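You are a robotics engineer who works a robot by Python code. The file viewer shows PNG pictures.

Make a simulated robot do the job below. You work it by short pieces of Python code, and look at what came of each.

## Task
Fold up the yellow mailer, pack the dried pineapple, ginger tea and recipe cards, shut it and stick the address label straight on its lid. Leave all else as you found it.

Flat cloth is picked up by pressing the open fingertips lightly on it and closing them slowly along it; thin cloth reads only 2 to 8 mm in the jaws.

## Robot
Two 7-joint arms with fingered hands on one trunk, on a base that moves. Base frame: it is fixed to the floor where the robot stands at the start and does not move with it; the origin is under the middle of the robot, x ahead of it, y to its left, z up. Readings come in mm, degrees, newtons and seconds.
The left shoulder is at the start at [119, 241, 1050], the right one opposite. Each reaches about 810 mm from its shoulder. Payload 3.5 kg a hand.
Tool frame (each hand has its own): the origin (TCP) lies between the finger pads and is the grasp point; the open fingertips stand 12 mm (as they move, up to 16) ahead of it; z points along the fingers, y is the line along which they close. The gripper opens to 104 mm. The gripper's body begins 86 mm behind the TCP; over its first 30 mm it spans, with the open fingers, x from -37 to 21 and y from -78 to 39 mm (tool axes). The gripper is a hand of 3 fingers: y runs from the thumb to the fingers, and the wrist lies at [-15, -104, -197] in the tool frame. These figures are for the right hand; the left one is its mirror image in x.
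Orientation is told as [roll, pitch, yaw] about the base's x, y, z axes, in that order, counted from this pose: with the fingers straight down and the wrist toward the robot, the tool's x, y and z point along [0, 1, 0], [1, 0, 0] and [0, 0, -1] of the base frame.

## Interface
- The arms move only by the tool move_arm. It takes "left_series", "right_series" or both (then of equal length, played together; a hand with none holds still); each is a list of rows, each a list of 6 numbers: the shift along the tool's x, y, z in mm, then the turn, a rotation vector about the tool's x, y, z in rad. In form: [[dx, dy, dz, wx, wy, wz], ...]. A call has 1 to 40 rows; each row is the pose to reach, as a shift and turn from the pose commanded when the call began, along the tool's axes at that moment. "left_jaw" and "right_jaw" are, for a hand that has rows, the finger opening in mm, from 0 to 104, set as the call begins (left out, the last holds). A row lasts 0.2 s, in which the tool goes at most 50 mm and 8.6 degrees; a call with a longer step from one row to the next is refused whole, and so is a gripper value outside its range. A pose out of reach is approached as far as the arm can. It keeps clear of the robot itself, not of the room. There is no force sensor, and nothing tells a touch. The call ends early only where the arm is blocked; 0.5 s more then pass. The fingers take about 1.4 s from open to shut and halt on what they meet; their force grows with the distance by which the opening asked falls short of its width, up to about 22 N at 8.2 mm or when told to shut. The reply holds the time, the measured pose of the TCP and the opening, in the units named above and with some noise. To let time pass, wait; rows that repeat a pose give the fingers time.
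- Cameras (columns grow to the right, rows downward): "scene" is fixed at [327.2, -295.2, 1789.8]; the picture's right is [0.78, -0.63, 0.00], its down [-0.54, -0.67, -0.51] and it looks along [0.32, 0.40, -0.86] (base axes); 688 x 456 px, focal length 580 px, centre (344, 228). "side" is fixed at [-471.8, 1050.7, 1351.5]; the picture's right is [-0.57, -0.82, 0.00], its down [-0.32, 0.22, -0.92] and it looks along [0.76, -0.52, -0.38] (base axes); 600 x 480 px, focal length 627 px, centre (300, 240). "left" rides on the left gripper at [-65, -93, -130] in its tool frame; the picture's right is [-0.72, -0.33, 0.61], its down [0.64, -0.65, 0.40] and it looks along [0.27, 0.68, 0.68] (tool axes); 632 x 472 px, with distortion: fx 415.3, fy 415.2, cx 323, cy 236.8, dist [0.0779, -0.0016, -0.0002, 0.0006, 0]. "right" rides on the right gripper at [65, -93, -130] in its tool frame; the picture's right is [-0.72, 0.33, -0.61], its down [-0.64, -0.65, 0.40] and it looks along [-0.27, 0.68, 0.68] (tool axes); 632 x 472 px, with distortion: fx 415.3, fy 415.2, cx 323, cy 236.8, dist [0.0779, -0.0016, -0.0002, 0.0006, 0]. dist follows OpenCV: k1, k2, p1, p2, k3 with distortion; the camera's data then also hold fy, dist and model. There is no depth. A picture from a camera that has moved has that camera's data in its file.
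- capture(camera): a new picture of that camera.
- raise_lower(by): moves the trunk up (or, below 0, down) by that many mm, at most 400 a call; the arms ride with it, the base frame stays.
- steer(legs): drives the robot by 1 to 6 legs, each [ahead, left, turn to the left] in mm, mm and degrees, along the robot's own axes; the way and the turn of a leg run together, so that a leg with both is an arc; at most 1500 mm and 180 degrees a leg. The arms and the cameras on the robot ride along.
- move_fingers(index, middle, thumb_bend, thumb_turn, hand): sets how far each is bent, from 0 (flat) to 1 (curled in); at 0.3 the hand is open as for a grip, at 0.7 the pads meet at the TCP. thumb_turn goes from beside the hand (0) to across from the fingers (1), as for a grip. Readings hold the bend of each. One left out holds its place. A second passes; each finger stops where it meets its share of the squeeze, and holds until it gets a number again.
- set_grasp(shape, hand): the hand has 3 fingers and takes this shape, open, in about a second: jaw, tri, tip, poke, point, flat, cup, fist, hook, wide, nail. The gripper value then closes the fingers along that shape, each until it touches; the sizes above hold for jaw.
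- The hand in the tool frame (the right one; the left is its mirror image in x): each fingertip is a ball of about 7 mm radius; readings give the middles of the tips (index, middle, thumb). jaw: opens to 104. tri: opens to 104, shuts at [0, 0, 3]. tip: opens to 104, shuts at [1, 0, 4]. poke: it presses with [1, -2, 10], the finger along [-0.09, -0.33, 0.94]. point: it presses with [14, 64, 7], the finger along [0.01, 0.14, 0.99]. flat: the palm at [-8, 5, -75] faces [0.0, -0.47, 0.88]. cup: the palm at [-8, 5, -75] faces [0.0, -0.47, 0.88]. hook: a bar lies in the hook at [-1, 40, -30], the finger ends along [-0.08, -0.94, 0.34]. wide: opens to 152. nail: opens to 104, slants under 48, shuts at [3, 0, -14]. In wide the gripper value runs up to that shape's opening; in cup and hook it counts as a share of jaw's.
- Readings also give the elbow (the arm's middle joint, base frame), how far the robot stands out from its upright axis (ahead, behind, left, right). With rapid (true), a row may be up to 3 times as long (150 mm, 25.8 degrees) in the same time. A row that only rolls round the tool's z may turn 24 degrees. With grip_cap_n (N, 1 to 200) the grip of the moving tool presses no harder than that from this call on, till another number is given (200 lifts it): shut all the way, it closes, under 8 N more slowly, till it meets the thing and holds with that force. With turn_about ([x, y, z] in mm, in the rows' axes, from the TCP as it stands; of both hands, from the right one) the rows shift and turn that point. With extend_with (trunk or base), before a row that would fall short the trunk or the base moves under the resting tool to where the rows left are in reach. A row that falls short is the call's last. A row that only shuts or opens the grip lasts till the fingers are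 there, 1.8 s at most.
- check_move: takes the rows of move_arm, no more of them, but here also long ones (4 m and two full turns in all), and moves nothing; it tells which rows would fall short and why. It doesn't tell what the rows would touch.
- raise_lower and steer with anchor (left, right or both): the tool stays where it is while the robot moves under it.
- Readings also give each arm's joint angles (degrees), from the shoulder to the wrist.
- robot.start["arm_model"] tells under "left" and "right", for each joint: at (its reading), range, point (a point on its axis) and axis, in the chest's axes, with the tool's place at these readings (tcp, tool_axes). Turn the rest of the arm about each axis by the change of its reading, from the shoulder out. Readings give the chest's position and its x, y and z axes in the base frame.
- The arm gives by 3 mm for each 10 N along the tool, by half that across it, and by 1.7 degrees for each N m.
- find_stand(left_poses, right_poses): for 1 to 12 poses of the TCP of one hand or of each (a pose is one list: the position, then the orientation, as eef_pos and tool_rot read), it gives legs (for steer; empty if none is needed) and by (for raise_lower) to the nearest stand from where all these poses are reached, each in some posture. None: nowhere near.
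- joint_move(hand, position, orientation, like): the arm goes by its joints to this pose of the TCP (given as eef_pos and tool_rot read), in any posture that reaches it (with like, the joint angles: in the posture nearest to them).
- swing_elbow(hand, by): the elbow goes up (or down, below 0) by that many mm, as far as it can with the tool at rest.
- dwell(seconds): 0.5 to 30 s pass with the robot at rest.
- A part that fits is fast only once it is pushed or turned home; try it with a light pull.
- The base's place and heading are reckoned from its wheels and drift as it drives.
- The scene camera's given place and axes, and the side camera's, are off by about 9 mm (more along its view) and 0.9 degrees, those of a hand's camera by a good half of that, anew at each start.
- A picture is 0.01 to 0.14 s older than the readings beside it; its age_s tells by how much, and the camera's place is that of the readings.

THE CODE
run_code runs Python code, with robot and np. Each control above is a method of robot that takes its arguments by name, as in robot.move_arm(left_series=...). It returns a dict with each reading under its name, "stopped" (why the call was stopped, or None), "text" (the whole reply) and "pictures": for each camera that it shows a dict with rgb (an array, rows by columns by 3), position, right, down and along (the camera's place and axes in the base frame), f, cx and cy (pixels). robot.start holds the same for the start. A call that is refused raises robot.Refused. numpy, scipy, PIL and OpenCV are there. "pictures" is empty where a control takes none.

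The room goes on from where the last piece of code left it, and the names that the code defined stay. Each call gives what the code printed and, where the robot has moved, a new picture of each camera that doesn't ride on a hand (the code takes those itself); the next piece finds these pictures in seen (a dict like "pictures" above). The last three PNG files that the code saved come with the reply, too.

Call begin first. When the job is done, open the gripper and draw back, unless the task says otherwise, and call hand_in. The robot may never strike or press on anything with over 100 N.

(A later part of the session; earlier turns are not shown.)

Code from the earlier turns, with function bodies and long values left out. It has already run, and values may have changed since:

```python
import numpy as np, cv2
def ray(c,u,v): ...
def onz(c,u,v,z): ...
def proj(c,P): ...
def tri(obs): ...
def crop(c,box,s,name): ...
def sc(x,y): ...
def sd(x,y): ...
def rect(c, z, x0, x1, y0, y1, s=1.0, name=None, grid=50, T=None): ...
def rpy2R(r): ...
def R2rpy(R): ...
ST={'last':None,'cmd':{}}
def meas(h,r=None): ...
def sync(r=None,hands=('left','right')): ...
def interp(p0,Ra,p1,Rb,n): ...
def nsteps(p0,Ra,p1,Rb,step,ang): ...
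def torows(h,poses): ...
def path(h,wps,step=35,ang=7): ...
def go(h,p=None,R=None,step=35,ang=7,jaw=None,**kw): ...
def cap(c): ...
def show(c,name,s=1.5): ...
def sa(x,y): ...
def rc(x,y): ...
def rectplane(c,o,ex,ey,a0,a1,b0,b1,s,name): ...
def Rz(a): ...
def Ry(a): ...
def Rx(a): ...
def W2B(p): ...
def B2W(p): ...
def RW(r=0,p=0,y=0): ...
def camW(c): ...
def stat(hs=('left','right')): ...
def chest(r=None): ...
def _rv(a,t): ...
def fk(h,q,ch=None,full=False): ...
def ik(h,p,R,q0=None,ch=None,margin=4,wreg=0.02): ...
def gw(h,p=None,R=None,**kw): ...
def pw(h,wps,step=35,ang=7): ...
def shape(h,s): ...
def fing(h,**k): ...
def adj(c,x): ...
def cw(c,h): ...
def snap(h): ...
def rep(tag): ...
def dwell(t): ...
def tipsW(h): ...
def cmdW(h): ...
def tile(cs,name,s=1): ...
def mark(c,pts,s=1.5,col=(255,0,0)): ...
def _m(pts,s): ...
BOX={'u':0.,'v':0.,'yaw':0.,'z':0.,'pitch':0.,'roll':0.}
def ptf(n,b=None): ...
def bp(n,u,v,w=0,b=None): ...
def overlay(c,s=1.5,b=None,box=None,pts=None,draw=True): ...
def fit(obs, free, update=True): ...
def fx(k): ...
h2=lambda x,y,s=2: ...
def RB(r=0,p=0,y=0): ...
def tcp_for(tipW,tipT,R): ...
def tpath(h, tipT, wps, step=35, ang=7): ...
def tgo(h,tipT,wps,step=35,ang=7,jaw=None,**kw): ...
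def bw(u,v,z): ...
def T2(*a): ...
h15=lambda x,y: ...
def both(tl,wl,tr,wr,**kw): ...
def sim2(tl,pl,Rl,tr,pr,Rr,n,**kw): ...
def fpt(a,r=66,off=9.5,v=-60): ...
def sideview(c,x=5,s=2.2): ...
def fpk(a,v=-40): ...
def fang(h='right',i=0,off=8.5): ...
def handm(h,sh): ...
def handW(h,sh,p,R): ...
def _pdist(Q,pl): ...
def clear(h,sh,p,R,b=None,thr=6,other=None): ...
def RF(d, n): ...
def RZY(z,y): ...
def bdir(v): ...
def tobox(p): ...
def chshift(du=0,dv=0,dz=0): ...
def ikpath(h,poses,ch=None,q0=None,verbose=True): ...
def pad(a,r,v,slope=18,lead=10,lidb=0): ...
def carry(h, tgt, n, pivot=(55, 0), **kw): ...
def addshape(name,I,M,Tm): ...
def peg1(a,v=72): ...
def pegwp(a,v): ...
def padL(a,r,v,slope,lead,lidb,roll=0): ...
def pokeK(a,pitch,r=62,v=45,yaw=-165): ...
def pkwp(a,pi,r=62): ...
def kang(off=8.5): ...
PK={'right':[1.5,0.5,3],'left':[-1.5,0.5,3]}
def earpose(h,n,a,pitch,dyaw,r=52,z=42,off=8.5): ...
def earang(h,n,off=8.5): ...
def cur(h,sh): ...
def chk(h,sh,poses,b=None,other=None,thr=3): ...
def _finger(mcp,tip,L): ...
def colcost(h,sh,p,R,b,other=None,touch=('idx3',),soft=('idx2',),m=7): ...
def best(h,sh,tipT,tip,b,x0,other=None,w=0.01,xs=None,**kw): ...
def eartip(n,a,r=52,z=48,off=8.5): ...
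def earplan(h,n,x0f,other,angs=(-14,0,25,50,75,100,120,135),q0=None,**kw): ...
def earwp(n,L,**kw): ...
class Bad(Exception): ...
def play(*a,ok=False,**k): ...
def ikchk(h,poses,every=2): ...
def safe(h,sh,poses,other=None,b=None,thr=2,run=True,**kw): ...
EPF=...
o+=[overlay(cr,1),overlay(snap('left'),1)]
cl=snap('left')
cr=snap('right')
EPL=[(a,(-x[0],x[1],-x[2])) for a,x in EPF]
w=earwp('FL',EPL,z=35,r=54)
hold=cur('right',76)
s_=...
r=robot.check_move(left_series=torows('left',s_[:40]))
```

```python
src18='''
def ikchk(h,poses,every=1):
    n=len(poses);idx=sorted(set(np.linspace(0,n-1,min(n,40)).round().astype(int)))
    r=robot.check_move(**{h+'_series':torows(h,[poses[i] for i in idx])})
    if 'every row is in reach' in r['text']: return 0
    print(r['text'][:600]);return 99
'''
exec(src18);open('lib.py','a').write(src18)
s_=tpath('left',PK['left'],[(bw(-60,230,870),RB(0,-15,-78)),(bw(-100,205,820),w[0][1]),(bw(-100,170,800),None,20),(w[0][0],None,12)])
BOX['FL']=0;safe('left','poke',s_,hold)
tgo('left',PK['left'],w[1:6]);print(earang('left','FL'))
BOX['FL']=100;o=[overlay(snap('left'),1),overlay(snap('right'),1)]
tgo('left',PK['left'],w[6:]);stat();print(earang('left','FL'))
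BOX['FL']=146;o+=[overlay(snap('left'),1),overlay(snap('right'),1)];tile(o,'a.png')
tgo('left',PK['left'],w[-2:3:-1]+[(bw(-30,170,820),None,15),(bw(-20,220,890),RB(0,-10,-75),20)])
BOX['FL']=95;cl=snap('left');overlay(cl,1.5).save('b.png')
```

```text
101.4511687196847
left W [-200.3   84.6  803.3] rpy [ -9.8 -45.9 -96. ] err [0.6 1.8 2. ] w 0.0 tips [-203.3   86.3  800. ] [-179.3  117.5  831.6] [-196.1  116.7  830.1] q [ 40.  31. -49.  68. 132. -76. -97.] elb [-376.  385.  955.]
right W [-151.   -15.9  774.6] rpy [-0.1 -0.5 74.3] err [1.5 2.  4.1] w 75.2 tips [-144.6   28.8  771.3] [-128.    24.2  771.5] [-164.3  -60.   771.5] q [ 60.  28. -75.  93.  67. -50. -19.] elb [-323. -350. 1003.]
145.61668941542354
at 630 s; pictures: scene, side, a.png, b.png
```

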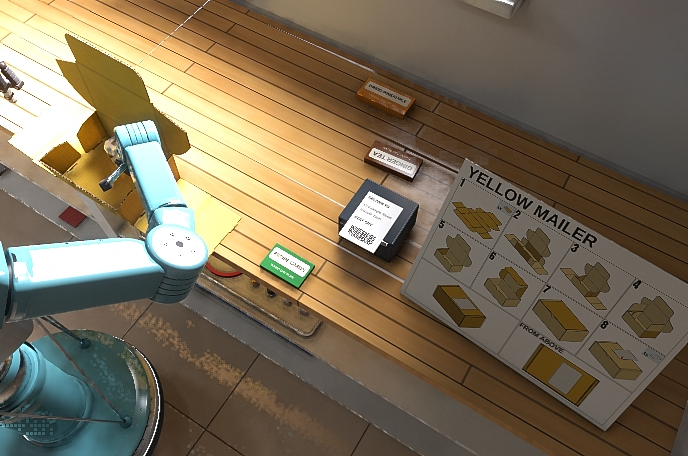

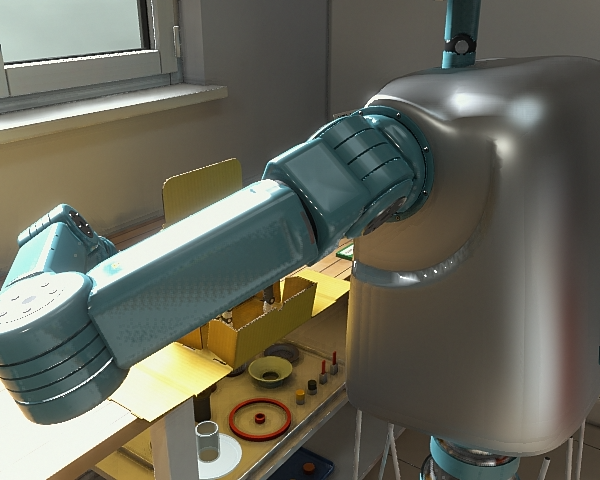

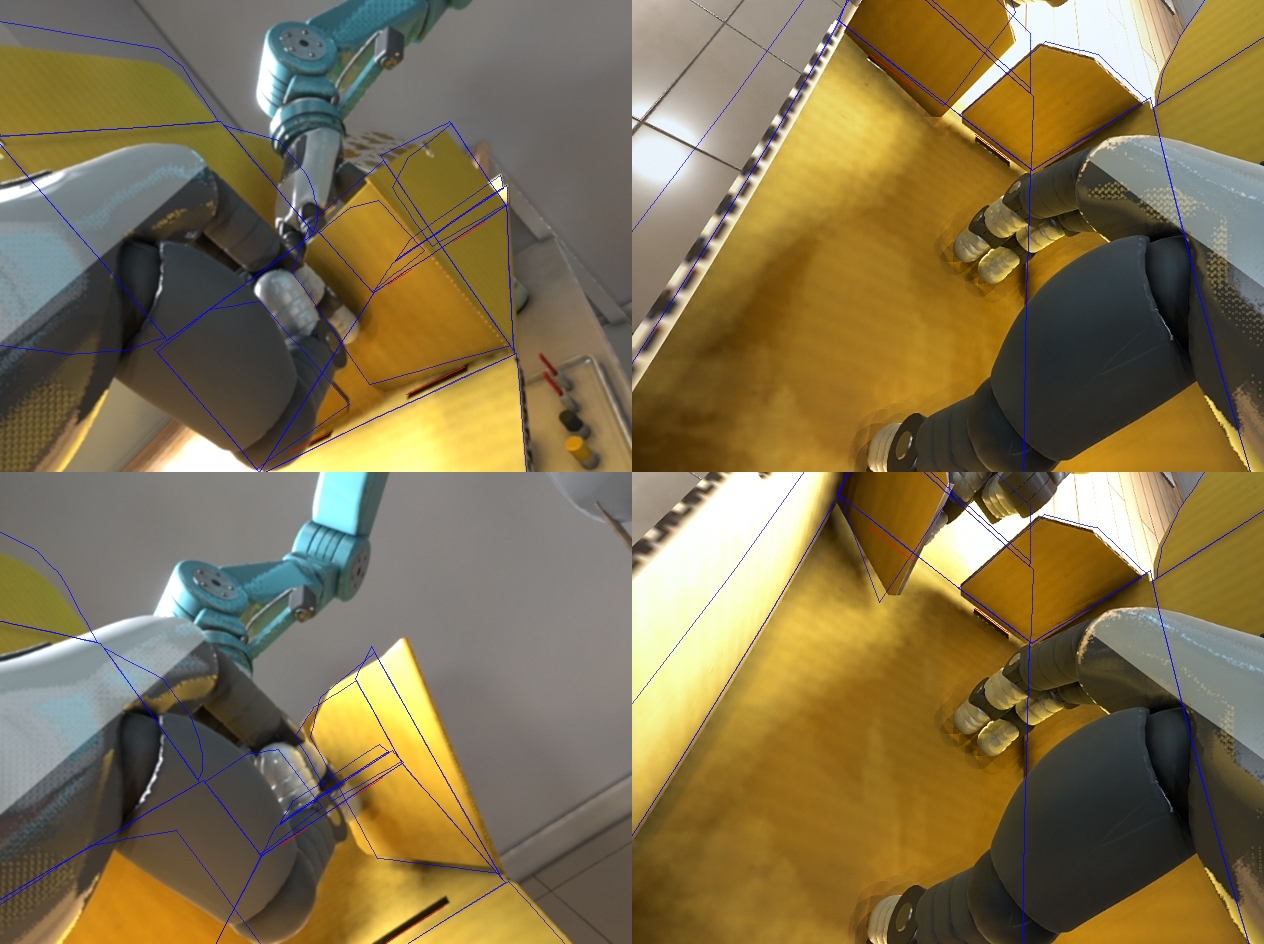

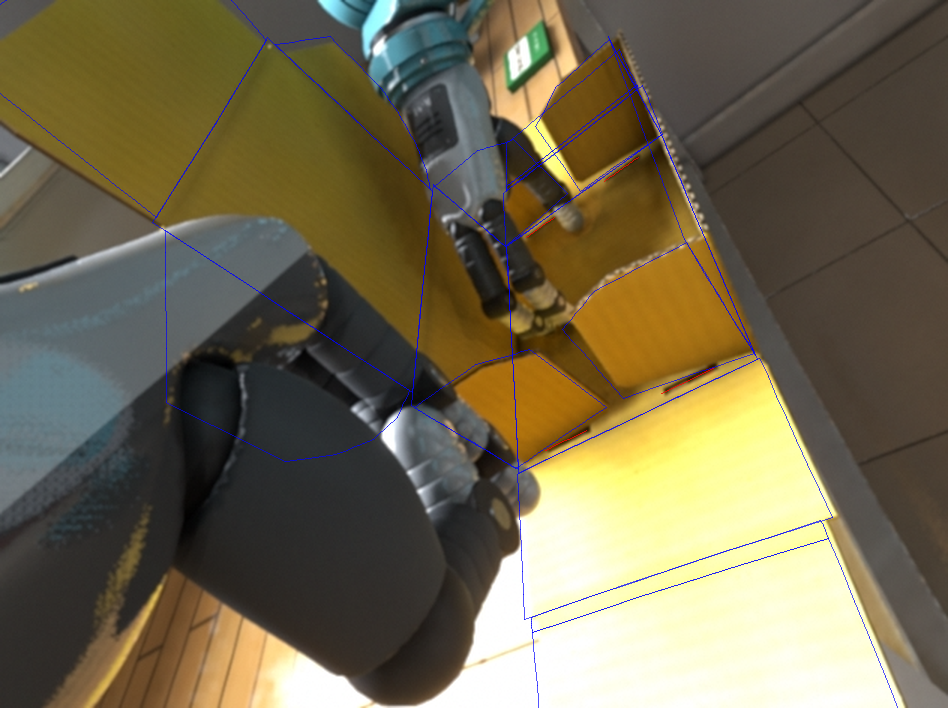

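```python
BOX.update(F=79,FL=96)
Rn=RB(16,-44,-72)
s_=tpath('left',PK['left'],[(bw(-90,200,850),RB(8,-30,-75)),(bw(-106,150,810),Rn),(bw(-106,95,805),None,15)]);safe('left','poke',s_,hold)
tgo('left',PK['left'],[(bw(-79,95,805),None,4)]);print(tobox(tipsW('left')[0]))
tgo('left',PK['left'],[(bw(-106,95,805),None,8),(bw(-106,170,830),None,20),(bw(-60,300,900),RB(0,-10,-60))])
BOX['F']=90
shape('left','jaw');dwell(2.5);shape('left','point');dwell(2.5);fing('left',index=0.0);dwell(2.5);print(ST['last']['left_fingertips'])
PEGS={'left':[-11.6,95.7,-24.6],'right':[11.6,95.7,-24.6]}
def sidepeg(h,a,u=-45,r=232):
    sv=1 if h=='left' else -1;n='L' if sv>0 else 'R'
    b=dict(BOX);t=min(13,a*0.35);b['S'+n]=a;b['P'+n]=t;b['I'+n]=t
    s=min(1,a/60);R=RF(bdir([1,-0.12*sv,0.15*(1-s)-0.1*s]),bdir([0,-sv,0]));tip=bp('I'+n,u,sv*r,-9,b)
    return b,tip,R
ps=[]
for a in (0,10,25,40,55,70,80,90):
    b,t,R=sidepeg('left',a,-52 if a<5 else -42);p=tcp_for(t,PEGS['left'],R);print(a,tobox(t),clear('left','peg',p,R,b,other=hold));ps.append((p,R))
cl=snap('left');cr=snap('right');tile([overlay(cl,1),overlay(cr,1)],'a.png')
```

```text
[-80.4  94.9  42.9]
[[-12.4, 96.9, -27.3], [9.9, -6.7, -57.9], [-17.0, 31.4, -27.0]]
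0 [-52. 232.  -9.] {'IL': ('idx3', 1), 'table': ('idx3', 5)}
10 [-42.  231.8  16.8] {'IL': ('idx3', 1)}
25 [-42.  220.6  54. ] {'IL': ('idx3', 1)}
40 [-42.  198.8  84.5] {'IL': ('idx3', 1)}
55 [-42.  173.9 104.4] {'IL': ('idx3', 1)}
70 [-42.  144.7 117.3] {'IL': ('idx3', 0)}
80 [-42.  123.8 121.5] {'IL': ('idx3', 0)}
90 [-42.  102.5 121.9] {'IL': ('idx3', 0)}
at 649 s; pictures: scene, side, a.png
```

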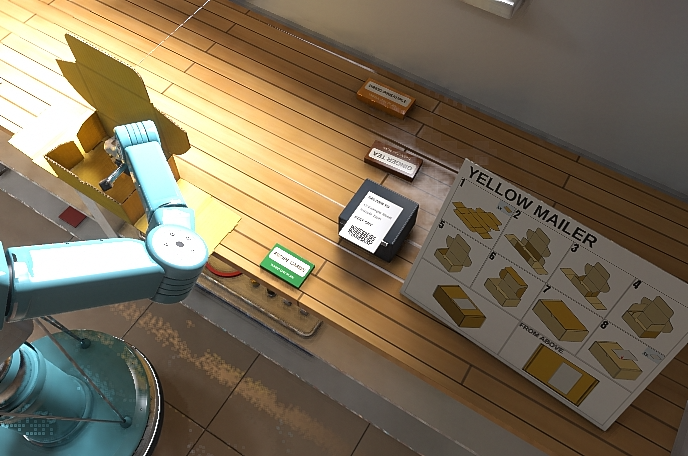

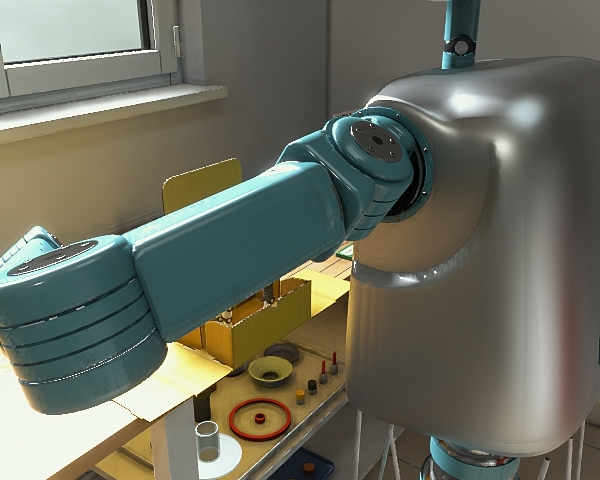

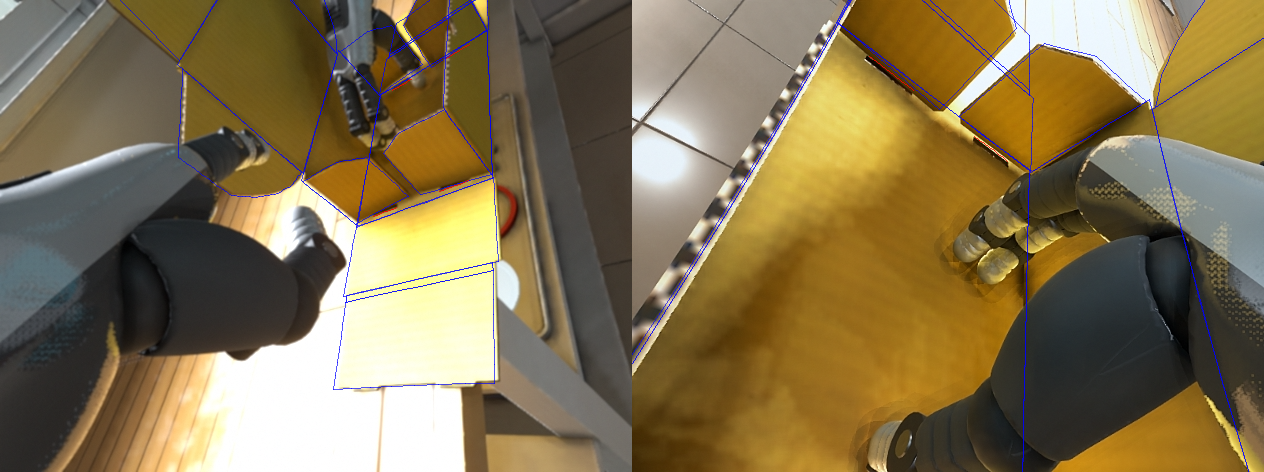

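```python
def sidepeg(h,a,u,r):
    sv=1 if h=='left' else -1;n='L' if sv>0 else 'R'
    b=dict(BOX);t=min(14,a*0.38);b['S'+n]=a;b['P'+n]=t;b['I'+n]=t
    R=RB(0,-28+min(a,60)*0.2,-50*sv);tip=bp('I'+n,u,sv*r,-9,b)
    return b,tip,R
SP=[(0,-52,250),(5,-48,248),(10,-40,245),(20,-32,240),(30,-28,236),(45,-25,232),(60,-25,230),(75,-25,228),(85,-25,226),(90,-25,226)]
def sideplan(h):
    W=[]
    for a,u,r in SP:
        b,t,R=sidepeg(h,a,u,r);p=tcp_for(t,PEGS[h],R);print(a,tobox(t),clear(h,'peg',p,R,b,other=hold));W.append((t,R,12))
    return W
W=sideplan('left');R_=W[0][1]
s_=tpath('left',PEGS['left'],[(bw(-85,300,850),R_),(bw(-85,295,745),None,25),(bw(-53,252,745),None,12)]);safe('left','peg',s_,hold);stat(['left'])
print(ikchk('left',tpath('left',PEGS['left'],W)))
overlay(snap('left'),1.5,pts=tipsW('left')).save('a.png')
```

```text
0 [-52. 250.  -9.] {'IL': ('idx2', -7), 'table': ('idx3', 4)}
5 [-48.  248.4   6.5] {'IL': ('idx2', -5), 'table': ('idx3', 3)}
10 [-40.  244.1  21.2] {'IL': ('idx1', -2)}
20 [-32.  232.   47.4] {'IL': ('idx3', 1)}
30 [-28.  215.9  69.4] {'IL': ('idx3', 1)}
45 [-25.  190.   92.6] {'IL': ('idx3', 1)}
60 [-25.  163.3 108. ] {'IL': ('idx3', 1)}
75 [-25. 134. 116.] {'IL': ('idx3', 1)}
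85 [-25.  114.2 116.5] {'IL': ('idx3', 1)}
90 [-25.  104.1 116.4] {'IL': ('idx3', 1)}
  13 {'IL': ('idx2', 0)}
left W [-254.2  329.9  678. ] rpy [ -0.2 -28.2 -50.9] err [-0.   1.2 -0.4] w 50.4 tips [-217.8  266.   745.9] [-267.4  362.1  725.8] [-258.   307.7  716.7] q [ -14.   41.   -1.   84.  124.  -48. -106.] elb [-594.  452.  954.]
0
at 653 s; pictures: scene, side, a.png
```

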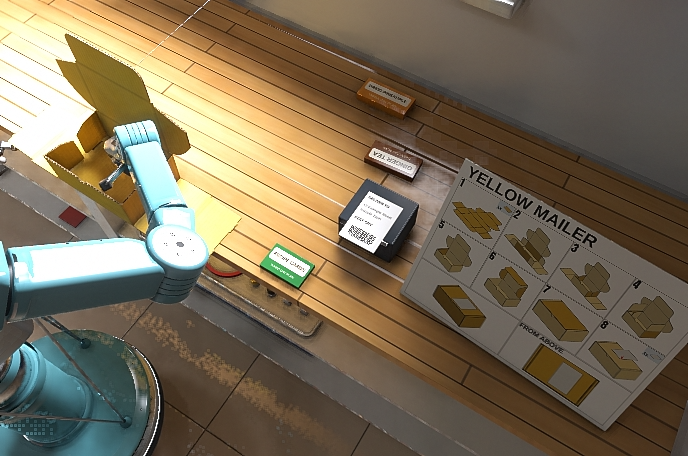

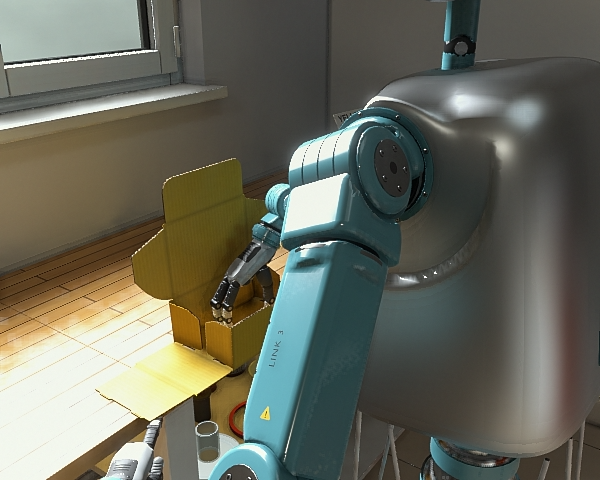

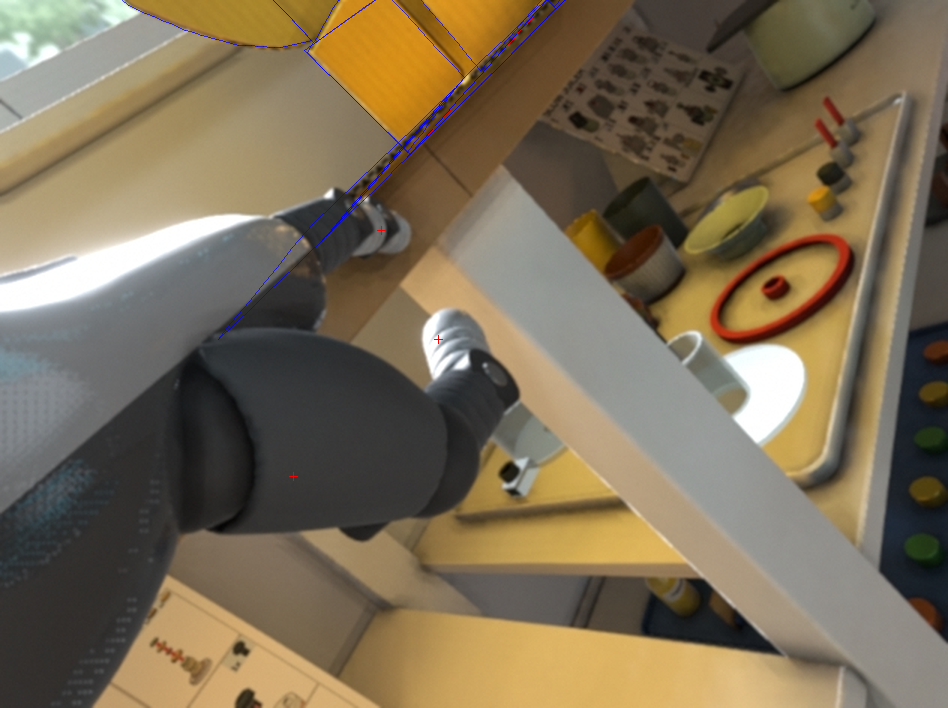

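```python
tgo('left',PEGS['left'],[(bw(-53,252,772),None,8)]+W[2:6]);stat()
b,_,_=sidepeg('left',45,0,0);o=[overlay(snap('left'),1,b),overlay(snap('right'),1,b)]
tgo('left',PEGS['left'],W[6:]);stat();print(tobox(tipsW('left')[0]))
b,_,_=sidepeg('left',90,0,0);o+=[overlay(snap('left'),1,b),overlay(snap('right'),1,b)];tile(o,'a.png')
```

```text
left W [-232.4  274.   800.3] rpy [  0.2 -19.2 -51. ] err [0.6 0.2 0.5] w 57.0 tips [-187.3  200.7  865.2] [-240.8  299.8  852.8] [-232.6  247.   836.1] q [-12.  74. -18. 119. 103. -15. -54.] elb [-534.  542. 1081.]
right W [-151.6  -17.7  773.2] rpy [-0.1 -0.6 74.5] err [0.9 0.3 2.7] w 74.8 tips [-145.3   27.1  770. ] [-128.7   22.2  769.7] [-164.7  -61.7  770. ] q [ 59.  28. -75.  92.  68. -50. -20.] elb [-325. -347. 1006.]
left W [-235.8  190.2  829.7] rpy [ -0.1 -16.3 -50.8] err [0.  0.3 1.7] w 55.9 tips [-188.2  115.   886.9] [-242.4  214.1  883.4] [-234.7  162.1  864.5] q [  1.  62. -24. 132.  51. -35.  -4.] elb [-522.  515. 1019.]
right W [-151.7  -17.8  772.9] rpy [-0.1 -0.4 74.5] err [0.8 0.1 2.4] w 73.8 tips [-145.4   26.9  769.5] [-129.4   22.8  770.3] [-164.8  -61.9  769.9] q [ 60.  28. -75.  92.  68. -50. -19.] elb [-328. -348. 1004.]
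[-22.4 102.4 125.2]
at 659 s; pictures: scene, side, a.png
```

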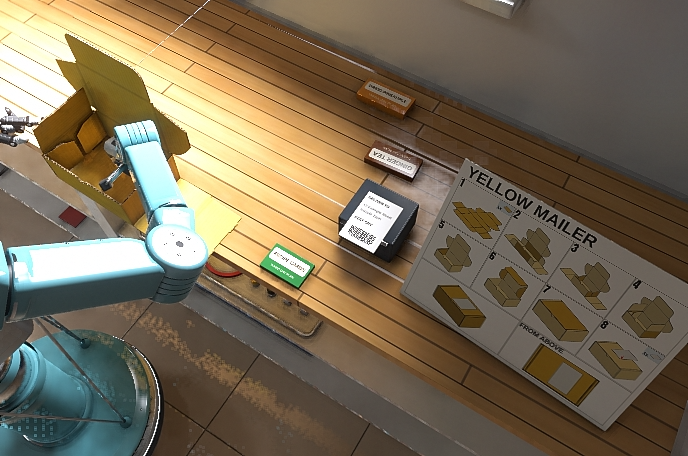

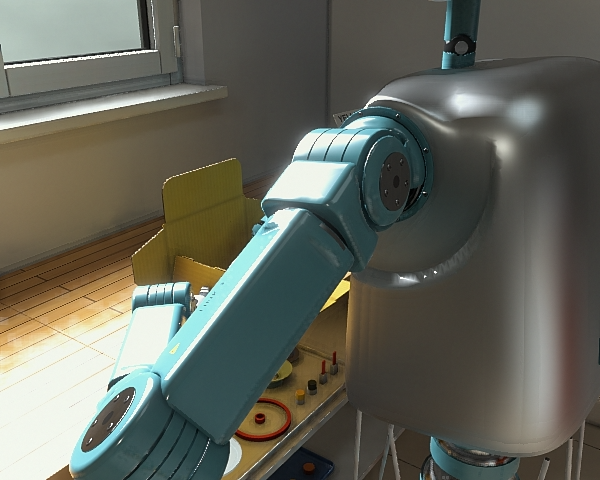

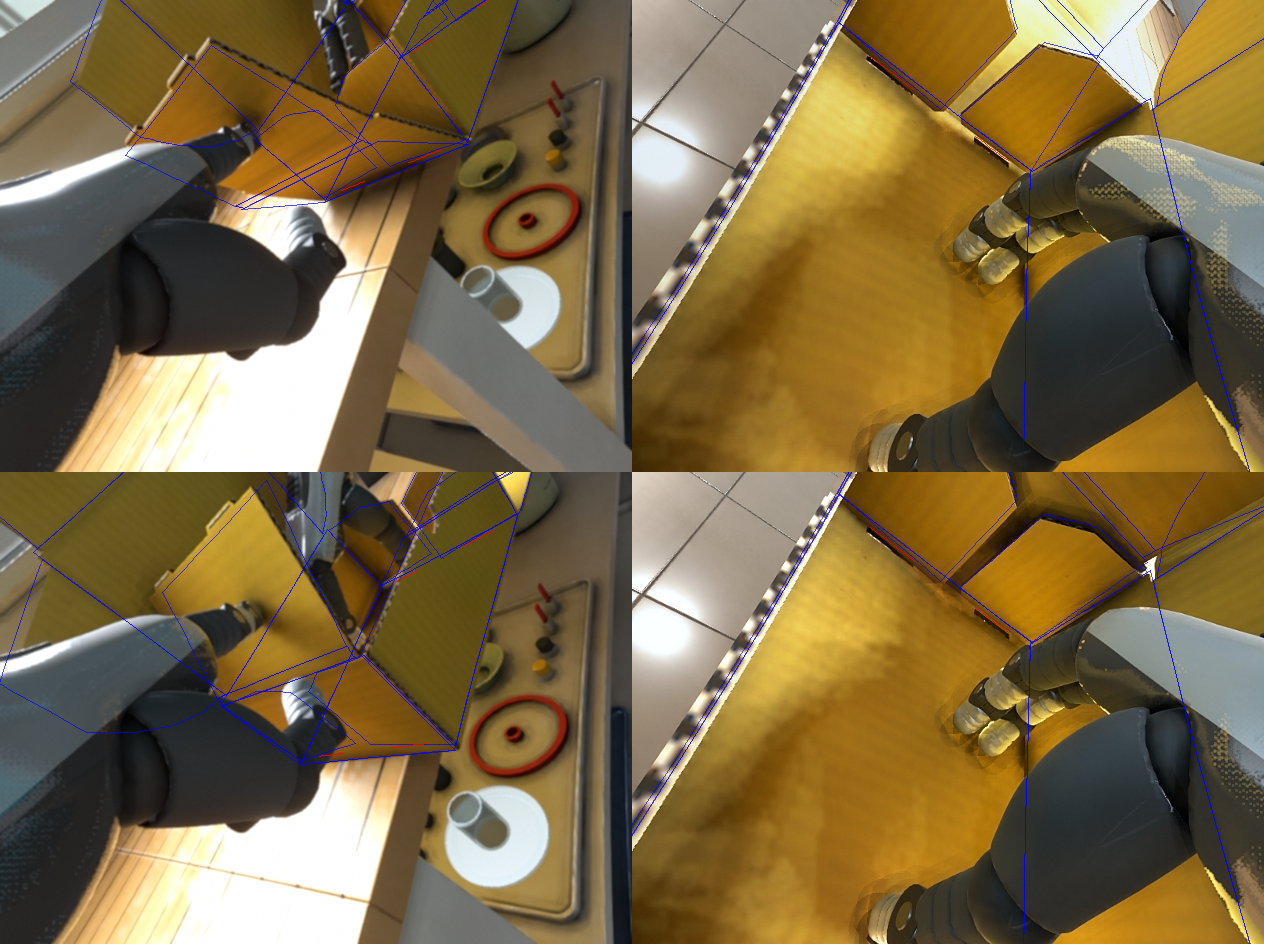

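```python
import inspect
print(BOX)
stat(['left','right'])
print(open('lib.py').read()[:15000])
```

```text
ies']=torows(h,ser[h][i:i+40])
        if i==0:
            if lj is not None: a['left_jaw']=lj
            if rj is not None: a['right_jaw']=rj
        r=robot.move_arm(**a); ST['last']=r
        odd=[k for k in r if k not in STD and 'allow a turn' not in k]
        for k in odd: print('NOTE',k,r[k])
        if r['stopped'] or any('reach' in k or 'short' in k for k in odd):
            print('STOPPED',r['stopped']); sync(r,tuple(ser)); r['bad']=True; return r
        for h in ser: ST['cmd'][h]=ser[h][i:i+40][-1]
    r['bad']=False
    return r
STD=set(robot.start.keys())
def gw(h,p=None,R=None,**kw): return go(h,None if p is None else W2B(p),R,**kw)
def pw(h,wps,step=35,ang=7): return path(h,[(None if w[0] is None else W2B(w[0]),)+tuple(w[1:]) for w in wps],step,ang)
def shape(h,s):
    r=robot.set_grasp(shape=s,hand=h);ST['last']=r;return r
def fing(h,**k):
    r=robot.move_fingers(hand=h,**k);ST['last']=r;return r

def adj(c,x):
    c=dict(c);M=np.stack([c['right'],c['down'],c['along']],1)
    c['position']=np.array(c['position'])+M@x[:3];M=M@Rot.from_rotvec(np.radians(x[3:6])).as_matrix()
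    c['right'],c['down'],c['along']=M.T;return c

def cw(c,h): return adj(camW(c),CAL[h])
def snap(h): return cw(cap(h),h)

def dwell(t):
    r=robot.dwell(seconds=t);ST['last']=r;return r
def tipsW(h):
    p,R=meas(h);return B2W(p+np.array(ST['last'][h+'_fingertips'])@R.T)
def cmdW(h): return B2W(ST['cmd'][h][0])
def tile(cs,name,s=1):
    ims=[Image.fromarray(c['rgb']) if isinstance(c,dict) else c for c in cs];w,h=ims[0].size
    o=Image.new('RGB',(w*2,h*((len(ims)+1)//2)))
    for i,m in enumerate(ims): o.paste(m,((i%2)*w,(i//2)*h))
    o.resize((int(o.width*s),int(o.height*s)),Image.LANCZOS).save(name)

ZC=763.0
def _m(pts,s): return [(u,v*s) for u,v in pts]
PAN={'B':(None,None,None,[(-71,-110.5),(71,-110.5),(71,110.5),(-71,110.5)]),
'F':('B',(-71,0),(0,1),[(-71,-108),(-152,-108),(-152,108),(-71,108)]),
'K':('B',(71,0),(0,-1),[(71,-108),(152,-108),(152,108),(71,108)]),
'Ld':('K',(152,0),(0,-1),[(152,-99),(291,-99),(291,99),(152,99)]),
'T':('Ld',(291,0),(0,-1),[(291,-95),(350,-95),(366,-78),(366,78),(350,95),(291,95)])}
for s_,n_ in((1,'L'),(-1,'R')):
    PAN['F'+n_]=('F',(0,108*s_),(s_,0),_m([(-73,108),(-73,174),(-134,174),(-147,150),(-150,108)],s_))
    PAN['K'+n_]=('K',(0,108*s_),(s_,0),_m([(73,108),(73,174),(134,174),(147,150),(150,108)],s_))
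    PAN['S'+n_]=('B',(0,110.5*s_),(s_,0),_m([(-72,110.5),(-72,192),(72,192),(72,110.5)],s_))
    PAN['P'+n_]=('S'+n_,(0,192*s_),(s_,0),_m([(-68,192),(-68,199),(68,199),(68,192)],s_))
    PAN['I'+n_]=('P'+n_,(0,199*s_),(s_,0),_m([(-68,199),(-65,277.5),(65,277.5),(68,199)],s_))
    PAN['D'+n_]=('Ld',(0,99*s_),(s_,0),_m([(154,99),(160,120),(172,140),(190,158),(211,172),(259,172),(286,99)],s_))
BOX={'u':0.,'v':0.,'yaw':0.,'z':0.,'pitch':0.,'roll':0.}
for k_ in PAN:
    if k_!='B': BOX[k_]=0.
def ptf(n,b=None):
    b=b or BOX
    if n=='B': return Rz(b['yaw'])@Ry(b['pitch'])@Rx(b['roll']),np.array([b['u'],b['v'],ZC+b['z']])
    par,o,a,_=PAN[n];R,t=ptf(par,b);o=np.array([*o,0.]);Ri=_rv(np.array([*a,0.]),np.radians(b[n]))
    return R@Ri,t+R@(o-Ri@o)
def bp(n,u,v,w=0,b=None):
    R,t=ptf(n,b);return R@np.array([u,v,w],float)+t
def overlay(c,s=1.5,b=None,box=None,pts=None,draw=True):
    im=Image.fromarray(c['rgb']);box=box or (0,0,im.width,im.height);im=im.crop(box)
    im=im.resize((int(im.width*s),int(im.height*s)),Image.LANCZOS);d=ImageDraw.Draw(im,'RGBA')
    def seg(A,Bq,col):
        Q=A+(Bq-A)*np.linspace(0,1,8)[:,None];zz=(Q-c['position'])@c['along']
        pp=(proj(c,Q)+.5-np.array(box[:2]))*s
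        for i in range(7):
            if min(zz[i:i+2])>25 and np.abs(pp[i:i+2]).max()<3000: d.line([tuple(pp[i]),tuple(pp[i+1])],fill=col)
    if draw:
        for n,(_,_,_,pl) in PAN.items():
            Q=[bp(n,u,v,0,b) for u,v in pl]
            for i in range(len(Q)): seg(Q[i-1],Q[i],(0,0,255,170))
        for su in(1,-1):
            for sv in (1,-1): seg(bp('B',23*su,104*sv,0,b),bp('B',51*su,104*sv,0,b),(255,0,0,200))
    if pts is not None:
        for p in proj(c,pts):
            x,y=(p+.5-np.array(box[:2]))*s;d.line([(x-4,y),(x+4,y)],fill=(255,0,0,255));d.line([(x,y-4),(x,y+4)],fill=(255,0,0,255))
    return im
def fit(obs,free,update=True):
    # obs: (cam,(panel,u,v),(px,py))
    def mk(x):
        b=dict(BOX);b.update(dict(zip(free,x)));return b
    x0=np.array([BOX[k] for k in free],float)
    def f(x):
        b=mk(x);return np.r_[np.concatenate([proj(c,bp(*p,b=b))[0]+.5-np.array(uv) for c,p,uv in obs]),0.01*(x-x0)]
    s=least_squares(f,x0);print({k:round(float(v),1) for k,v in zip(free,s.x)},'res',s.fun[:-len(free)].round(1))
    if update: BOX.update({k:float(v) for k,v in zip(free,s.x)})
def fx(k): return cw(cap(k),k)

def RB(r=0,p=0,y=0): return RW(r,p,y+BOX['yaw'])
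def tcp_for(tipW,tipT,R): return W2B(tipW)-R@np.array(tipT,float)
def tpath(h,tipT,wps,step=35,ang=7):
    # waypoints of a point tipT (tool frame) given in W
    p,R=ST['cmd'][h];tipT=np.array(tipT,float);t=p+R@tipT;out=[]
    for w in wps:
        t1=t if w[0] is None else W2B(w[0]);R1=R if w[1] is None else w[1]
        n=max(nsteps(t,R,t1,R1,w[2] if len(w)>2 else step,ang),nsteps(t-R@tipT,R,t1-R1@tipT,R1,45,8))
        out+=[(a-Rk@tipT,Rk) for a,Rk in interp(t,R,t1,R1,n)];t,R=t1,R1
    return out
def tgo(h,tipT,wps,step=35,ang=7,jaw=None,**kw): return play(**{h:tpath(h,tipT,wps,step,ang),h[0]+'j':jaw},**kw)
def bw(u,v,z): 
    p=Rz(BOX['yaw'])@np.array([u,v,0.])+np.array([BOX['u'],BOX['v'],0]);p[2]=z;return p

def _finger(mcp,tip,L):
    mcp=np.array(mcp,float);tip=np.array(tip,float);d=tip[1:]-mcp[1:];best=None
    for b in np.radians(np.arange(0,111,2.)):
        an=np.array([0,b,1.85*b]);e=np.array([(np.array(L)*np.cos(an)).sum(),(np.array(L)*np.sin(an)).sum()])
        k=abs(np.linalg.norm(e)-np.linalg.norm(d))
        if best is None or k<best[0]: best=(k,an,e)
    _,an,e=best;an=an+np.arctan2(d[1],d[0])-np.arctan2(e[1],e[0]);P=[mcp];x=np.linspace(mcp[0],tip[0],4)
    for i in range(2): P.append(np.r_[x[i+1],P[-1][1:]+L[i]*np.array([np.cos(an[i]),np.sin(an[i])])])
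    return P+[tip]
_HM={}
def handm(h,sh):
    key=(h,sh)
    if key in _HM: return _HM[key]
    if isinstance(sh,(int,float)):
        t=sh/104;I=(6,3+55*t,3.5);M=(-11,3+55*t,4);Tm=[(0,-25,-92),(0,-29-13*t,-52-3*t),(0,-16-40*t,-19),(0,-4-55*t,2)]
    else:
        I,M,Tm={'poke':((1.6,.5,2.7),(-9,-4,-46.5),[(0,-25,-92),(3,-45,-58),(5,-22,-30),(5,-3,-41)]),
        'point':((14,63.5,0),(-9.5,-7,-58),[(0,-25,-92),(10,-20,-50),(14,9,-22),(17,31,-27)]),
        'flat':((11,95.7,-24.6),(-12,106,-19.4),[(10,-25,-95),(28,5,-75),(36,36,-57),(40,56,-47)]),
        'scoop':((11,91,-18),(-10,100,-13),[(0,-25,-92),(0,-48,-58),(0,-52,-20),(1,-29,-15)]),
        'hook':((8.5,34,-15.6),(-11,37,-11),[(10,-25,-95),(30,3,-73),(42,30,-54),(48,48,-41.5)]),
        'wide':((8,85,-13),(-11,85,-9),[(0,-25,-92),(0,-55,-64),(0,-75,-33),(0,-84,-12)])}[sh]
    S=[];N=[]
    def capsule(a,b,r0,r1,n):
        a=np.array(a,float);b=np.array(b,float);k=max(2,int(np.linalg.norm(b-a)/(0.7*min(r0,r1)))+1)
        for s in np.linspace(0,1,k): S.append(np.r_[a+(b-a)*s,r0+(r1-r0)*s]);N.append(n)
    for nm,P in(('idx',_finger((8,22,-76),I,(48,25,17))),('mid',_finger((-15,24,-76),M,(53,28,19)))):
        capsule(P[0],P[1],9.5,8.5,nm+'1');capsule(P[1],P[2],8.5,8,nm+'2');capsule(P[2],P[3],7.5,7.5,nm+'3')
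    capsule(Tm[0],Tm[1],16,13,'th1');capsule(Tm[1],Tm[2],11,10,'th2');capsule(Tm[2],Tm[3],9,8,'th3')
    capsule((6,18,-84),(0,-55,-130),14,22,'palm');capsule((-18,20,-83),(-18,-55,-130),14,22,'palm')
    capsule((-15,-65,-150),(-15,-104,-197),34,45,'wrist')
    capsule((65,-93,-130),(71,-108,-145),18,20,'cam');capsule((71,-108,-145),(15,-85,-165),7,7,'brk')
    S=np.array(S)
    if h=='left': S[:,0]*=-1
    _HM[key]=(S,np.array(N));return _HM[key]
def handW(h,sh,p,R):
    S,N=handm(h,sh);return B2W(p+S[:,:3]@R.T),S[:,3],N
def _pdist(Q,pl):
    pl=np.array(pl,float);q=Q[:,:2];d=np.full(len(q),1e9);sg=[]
at 659 s; pictures: none, as the robot has not moved
```

```python
print({k:round(float(v),1) for k,v in BOX.items()})
stat(['left','right'])
cl=snap('left');cr=snap('right');cs=fx('scene');cd=fx('side')
tile([overlay(cl,1),overlay(cr,1)],'a.png',1.4)
overlay(cs,2).save('b.png');overlay(cd,2).save('c.png')
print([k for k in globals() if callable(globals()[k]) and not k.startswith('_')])
```

```text
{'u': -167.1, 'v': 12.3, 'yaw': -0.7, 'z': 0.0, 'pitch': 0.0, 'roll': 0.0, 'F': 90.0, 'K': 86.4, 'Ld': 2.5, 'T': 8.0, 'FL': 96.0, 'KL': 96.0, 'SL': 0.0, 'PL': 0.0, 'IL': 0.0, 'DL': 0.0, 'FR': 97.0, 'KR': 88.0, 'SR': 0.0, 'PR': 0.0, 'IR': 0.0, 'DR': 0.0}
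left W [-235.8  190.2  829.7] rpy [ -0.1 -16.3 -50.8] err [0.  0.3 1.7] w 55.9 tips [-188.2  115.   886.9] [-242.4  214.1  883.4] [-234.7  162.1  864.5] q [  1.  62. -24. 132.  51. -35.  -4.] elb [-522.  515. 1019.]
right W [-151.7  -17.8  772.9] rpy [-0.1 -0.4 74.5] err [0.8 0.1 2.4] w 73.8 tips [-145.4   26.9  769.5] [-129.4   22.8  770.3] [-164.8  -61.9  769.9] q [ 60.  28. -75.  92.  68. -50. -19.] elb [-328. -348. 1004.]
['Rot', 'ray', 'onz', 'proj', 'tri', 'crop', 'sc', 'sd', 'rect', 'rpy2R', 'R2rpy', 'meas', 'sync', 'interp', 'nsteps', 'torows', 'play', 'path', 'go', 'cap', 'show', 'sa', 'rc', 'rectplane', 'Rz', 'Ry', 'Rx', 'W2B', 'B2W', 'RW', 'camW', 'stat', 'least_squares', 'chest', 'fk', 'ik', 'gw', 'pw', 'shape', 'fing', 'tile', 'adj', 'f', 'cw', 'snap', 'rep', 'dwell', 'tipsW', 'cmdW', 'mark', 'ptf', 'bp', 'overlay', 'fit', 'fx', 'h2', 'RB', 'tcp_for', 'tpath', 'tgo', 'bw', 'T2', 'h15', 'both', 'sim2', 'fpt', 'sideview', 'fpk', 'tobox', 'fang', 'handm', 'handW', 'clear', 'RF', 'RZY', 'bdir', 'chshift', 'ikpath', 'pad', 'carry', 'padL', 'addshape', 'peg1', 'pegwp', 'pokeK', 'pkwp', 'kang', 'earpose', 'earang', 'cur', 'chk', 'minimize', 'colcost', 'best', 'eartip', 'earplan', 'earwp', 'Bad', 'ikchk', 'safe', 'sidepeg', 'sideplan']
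at 659 s; pictures: a.png, b.png, c.png
```

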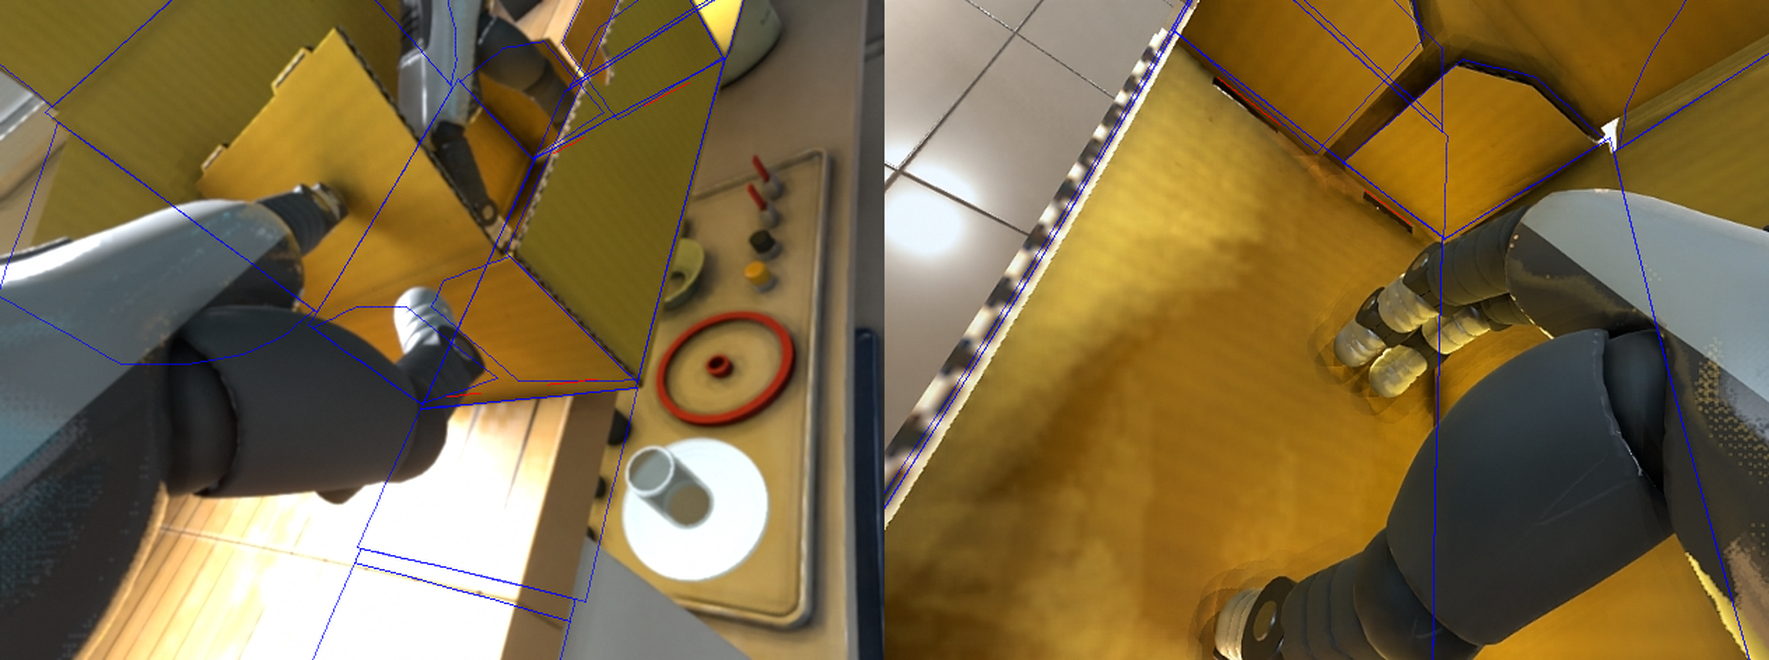

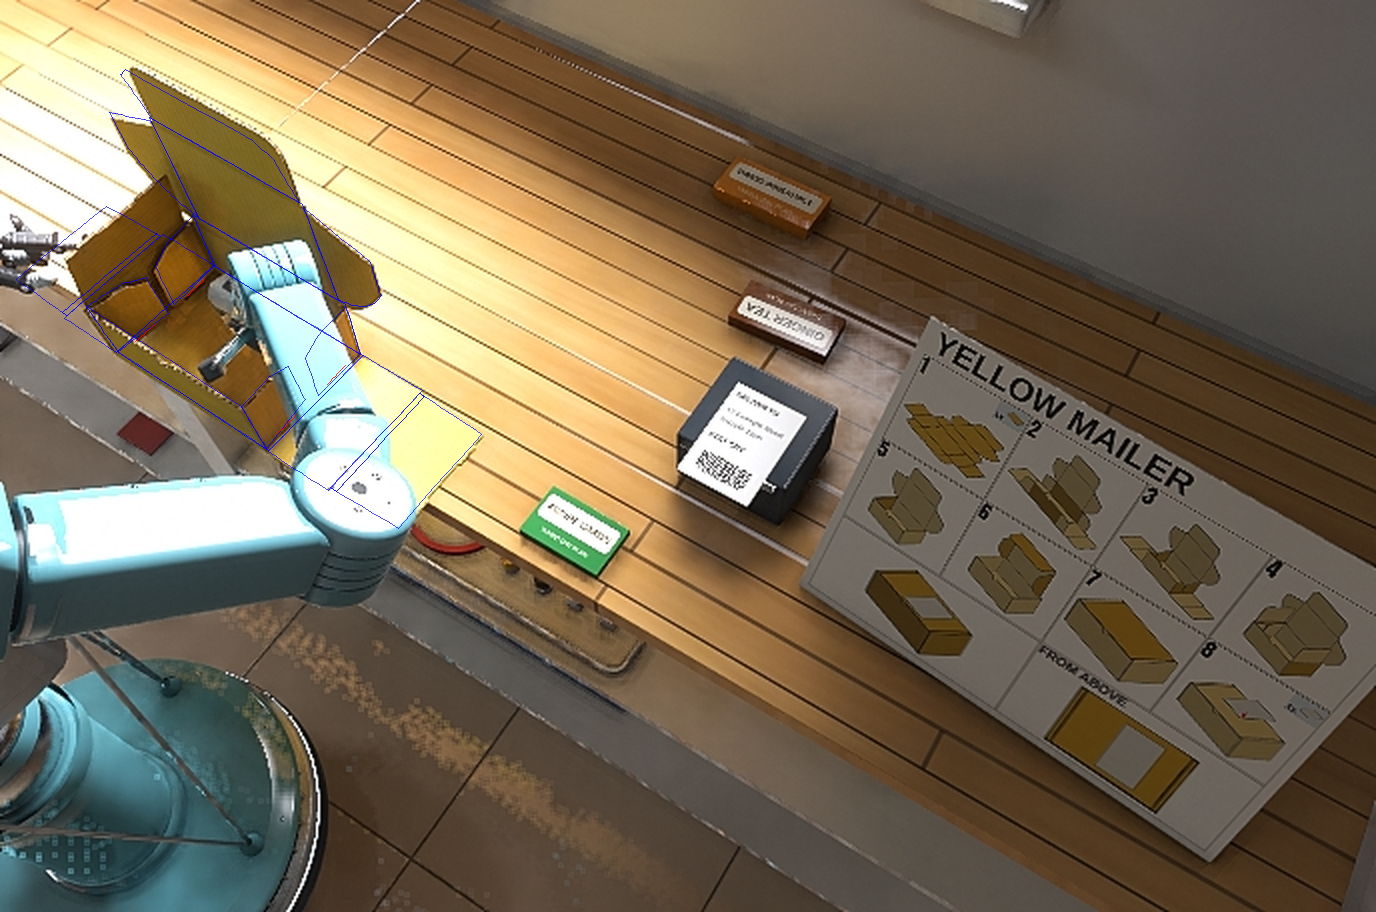

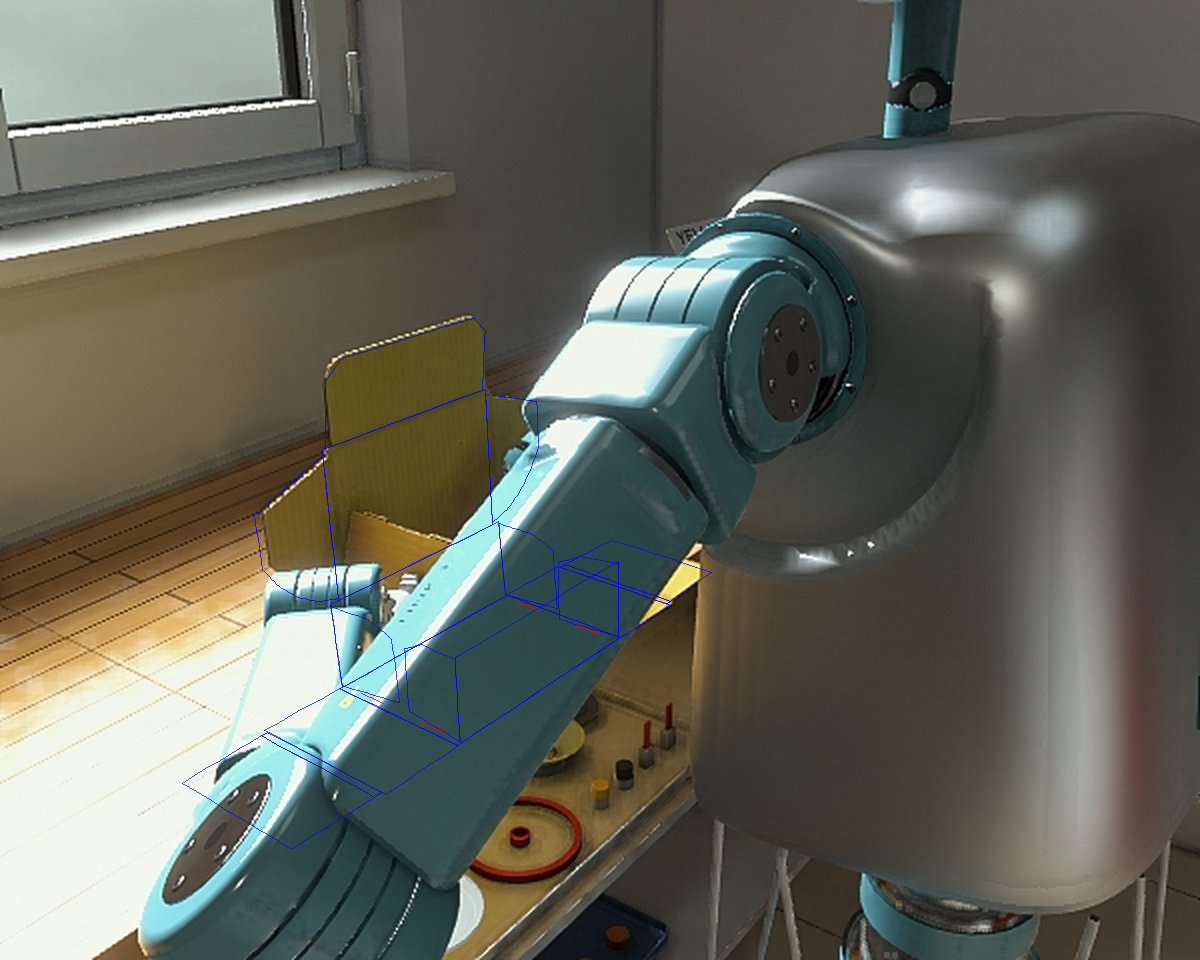

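```python
BOX.update(SL=90,PL=14,IL=14)
fit([(cl,('IL',-65,277.5),(335/1.4,28/1.4)),(cl,('IL',65,277.5),(197/1.4,183/1.4)),(cl,('SL',-72,192),(508/1.4,258/1.4))],['SL','PL','IL'],update=False)
def rollpose(h,S,beta,s,pitch,w,u=0,dyaw=0):
    sv=1 if h=='left' else -1;n='L' if sv>0 else 'R'
    b=dict(BOX);b['S'+n]=S;b['P'+n]=beta/2;b['I'+n]=beta/2
    tip=bp('I'+n,u,sv*(199+s),-8,b);R=RB(0,pitch,-sv*(90-dyaw))
    return b,tcp_for(tip,(2.5*sv,3+55*w/104,3.5),R),R
hold2=(70,W2B(bw(10,-48,770.5)),RB(0,0,75))
print(clear('right',*hold2,thr=12))
for S,be,s_,pi,w in [(45,0,55,-50,90),(55,0,55,-50,90),(70,5,55,-50,90),(90,15,55,-50,90),(90,40,55,-48,80),(90,65,55,-40,70),(90,90,55,-28,66),(90,112,54,-14,58),(90,135,52,-3,46),(90,158,48,0,28),(90,180,45,0,10)]:
    b,p,R=rollpose('left',S,be,s_,pi,w)
    th=tobox(B2W(p+R@np.array([0,-4-55*w/104,2])))
    q,e=ik('left',p,R)
    print(S,be,'tcp',tobox(B2W(p)).round(),'thumb',th.round(),clear('left',w,p,R,b,3,hold2),'R:',clear('right',*hold2,b,8),q.round(),round(e))
```

```text
{'SL': 89.9, 'PL': -19.7, 'IL': 37.6} res [ 0.1 -0.4 -0.1  0.6 -1.9 -0.8]
{'B': ('mid3', -4), 'FR': ('th2', 0), 'KR': ('th2', 11), 'table': ('mid3', -2)}
45 0 tcp [ -2. 253.  59.] thumb [ -2. 284.  18.] {'IL': ('mid2', -8)} R: {'B': ('mid3', -4), 'FR': ('th2', 0), 'table': ('mid3', -2)} [  31.   29.   -0.   54.  111. -106. -101.] 0
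55 0 tcp [ -2. 235.  76.] thumb [ -2. 266.  36.] {'IL': ('mid2', -8)} R: {'B': ('mid3', -4), 'FR': ('th2', 0), 'table': ('mid3', -2)} [  28.   29.   -1.   62.  113. -102.  -96.] 0
70 5 tcp [ -2. 198.  98.] thumb [ -2. 229.  57.] {'IL': ('mid2', -3)} R: {'B': ('mid3', -4), 'FR': ('th2', 0), 'table': ('mid3', -2)} [ 26.  28.  -3.  73. 115. -95. -90.] 0
90 15 tcp [ -2. 138. 107.] thumb [ -2. 170.  66.] {'IL': ('mid3', -1)} R: {'B': ('mid3', -4), 'FR': ('th2', 0), 'table': ('mid3', -2)} [ 25.  25.  -7.  81. 113. -87. -85.] 0
90 40 tcp [ -2. 112. 104.] thumb [ -2. 141.  68.] {'IL': ('mid3', -1)} R: {'B': ('mid3', -4), 'FR': ('th2', 0), 'table': ('mid3', -2)} [ 25.  24. -11.  84. 110. -83. -83.] 0
90 65 tcp [-3. 93. 95.] thumb [ -3. 123.  67.] {'IL': ('mid3', -1)} R: {'B': ('mid3', -4), 'FR': ('th2', 0), 'table': ('mid3', -2)} [ 27.  26. -18.  89. 104. -77. -77.] 0
90 90 tcp [-3. 86. 80.] thumb [ -2. 119.  60.] {'SL': ('th3', 0), 'IL': ('mid3', -1)} R: {'B': ('mid3', -4), 'FR': ('th2', 0), 'table': ('mid3', -2)} [ 31.  30. -27.  94.  96. -72. -68.] 0
90 112 tcp [-2. 85. 68.] thumb [ -2. 118.  58.] {'SL': ('th3', -1), 'IL': ('mid3', -1)} R: {'B': ('mid3', -4), 'FR': ('th2', 0), 'table': ('mid3', -2)} [ 38.  32. -37.  98.  84. -72. -56.] 0
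90 135 tcp [-2. 89. 55.] thumb [ -2. 117.  52.] {'SL': ('th3', -2), 'PL': ('th2', 3), 'IL': ('mid3', -1)} R: {'B': ('mid3', -4), 'FR': ('th2', 0), 'table': ('mid3', -2)} [ 43.  31. -43.  99.  75. -75. -47.] 0
90 158 tcp [-2. 96. 45.] thumb [ -2. 115.  43.] {'SL': ('th3', -5), 'IL': ('mid3', -1)} R: {'B': ('mid3', -4), 'FR': ('th2', 0), 'table': ('mid3', -2)} [ 43.  31. -44.  99.  73. -76. -47.] 0
90 180 tcp [ -2. 104.  40.] thumb [ -2. 113.  38.] {'FL': ('idx3', -3), 'KL': ('mid3', -3), 'SL': ('th3', -6), 'IL': ('idx3', -1)} R: {'B': ('mid3', -4), 'FR': ('th2', 0), 'table': ('mid3', -2)} [ 42.  32. -44.  98.  73. -76. -48.] 0
at 659 s; pictures: none, as the robot has not moved
```

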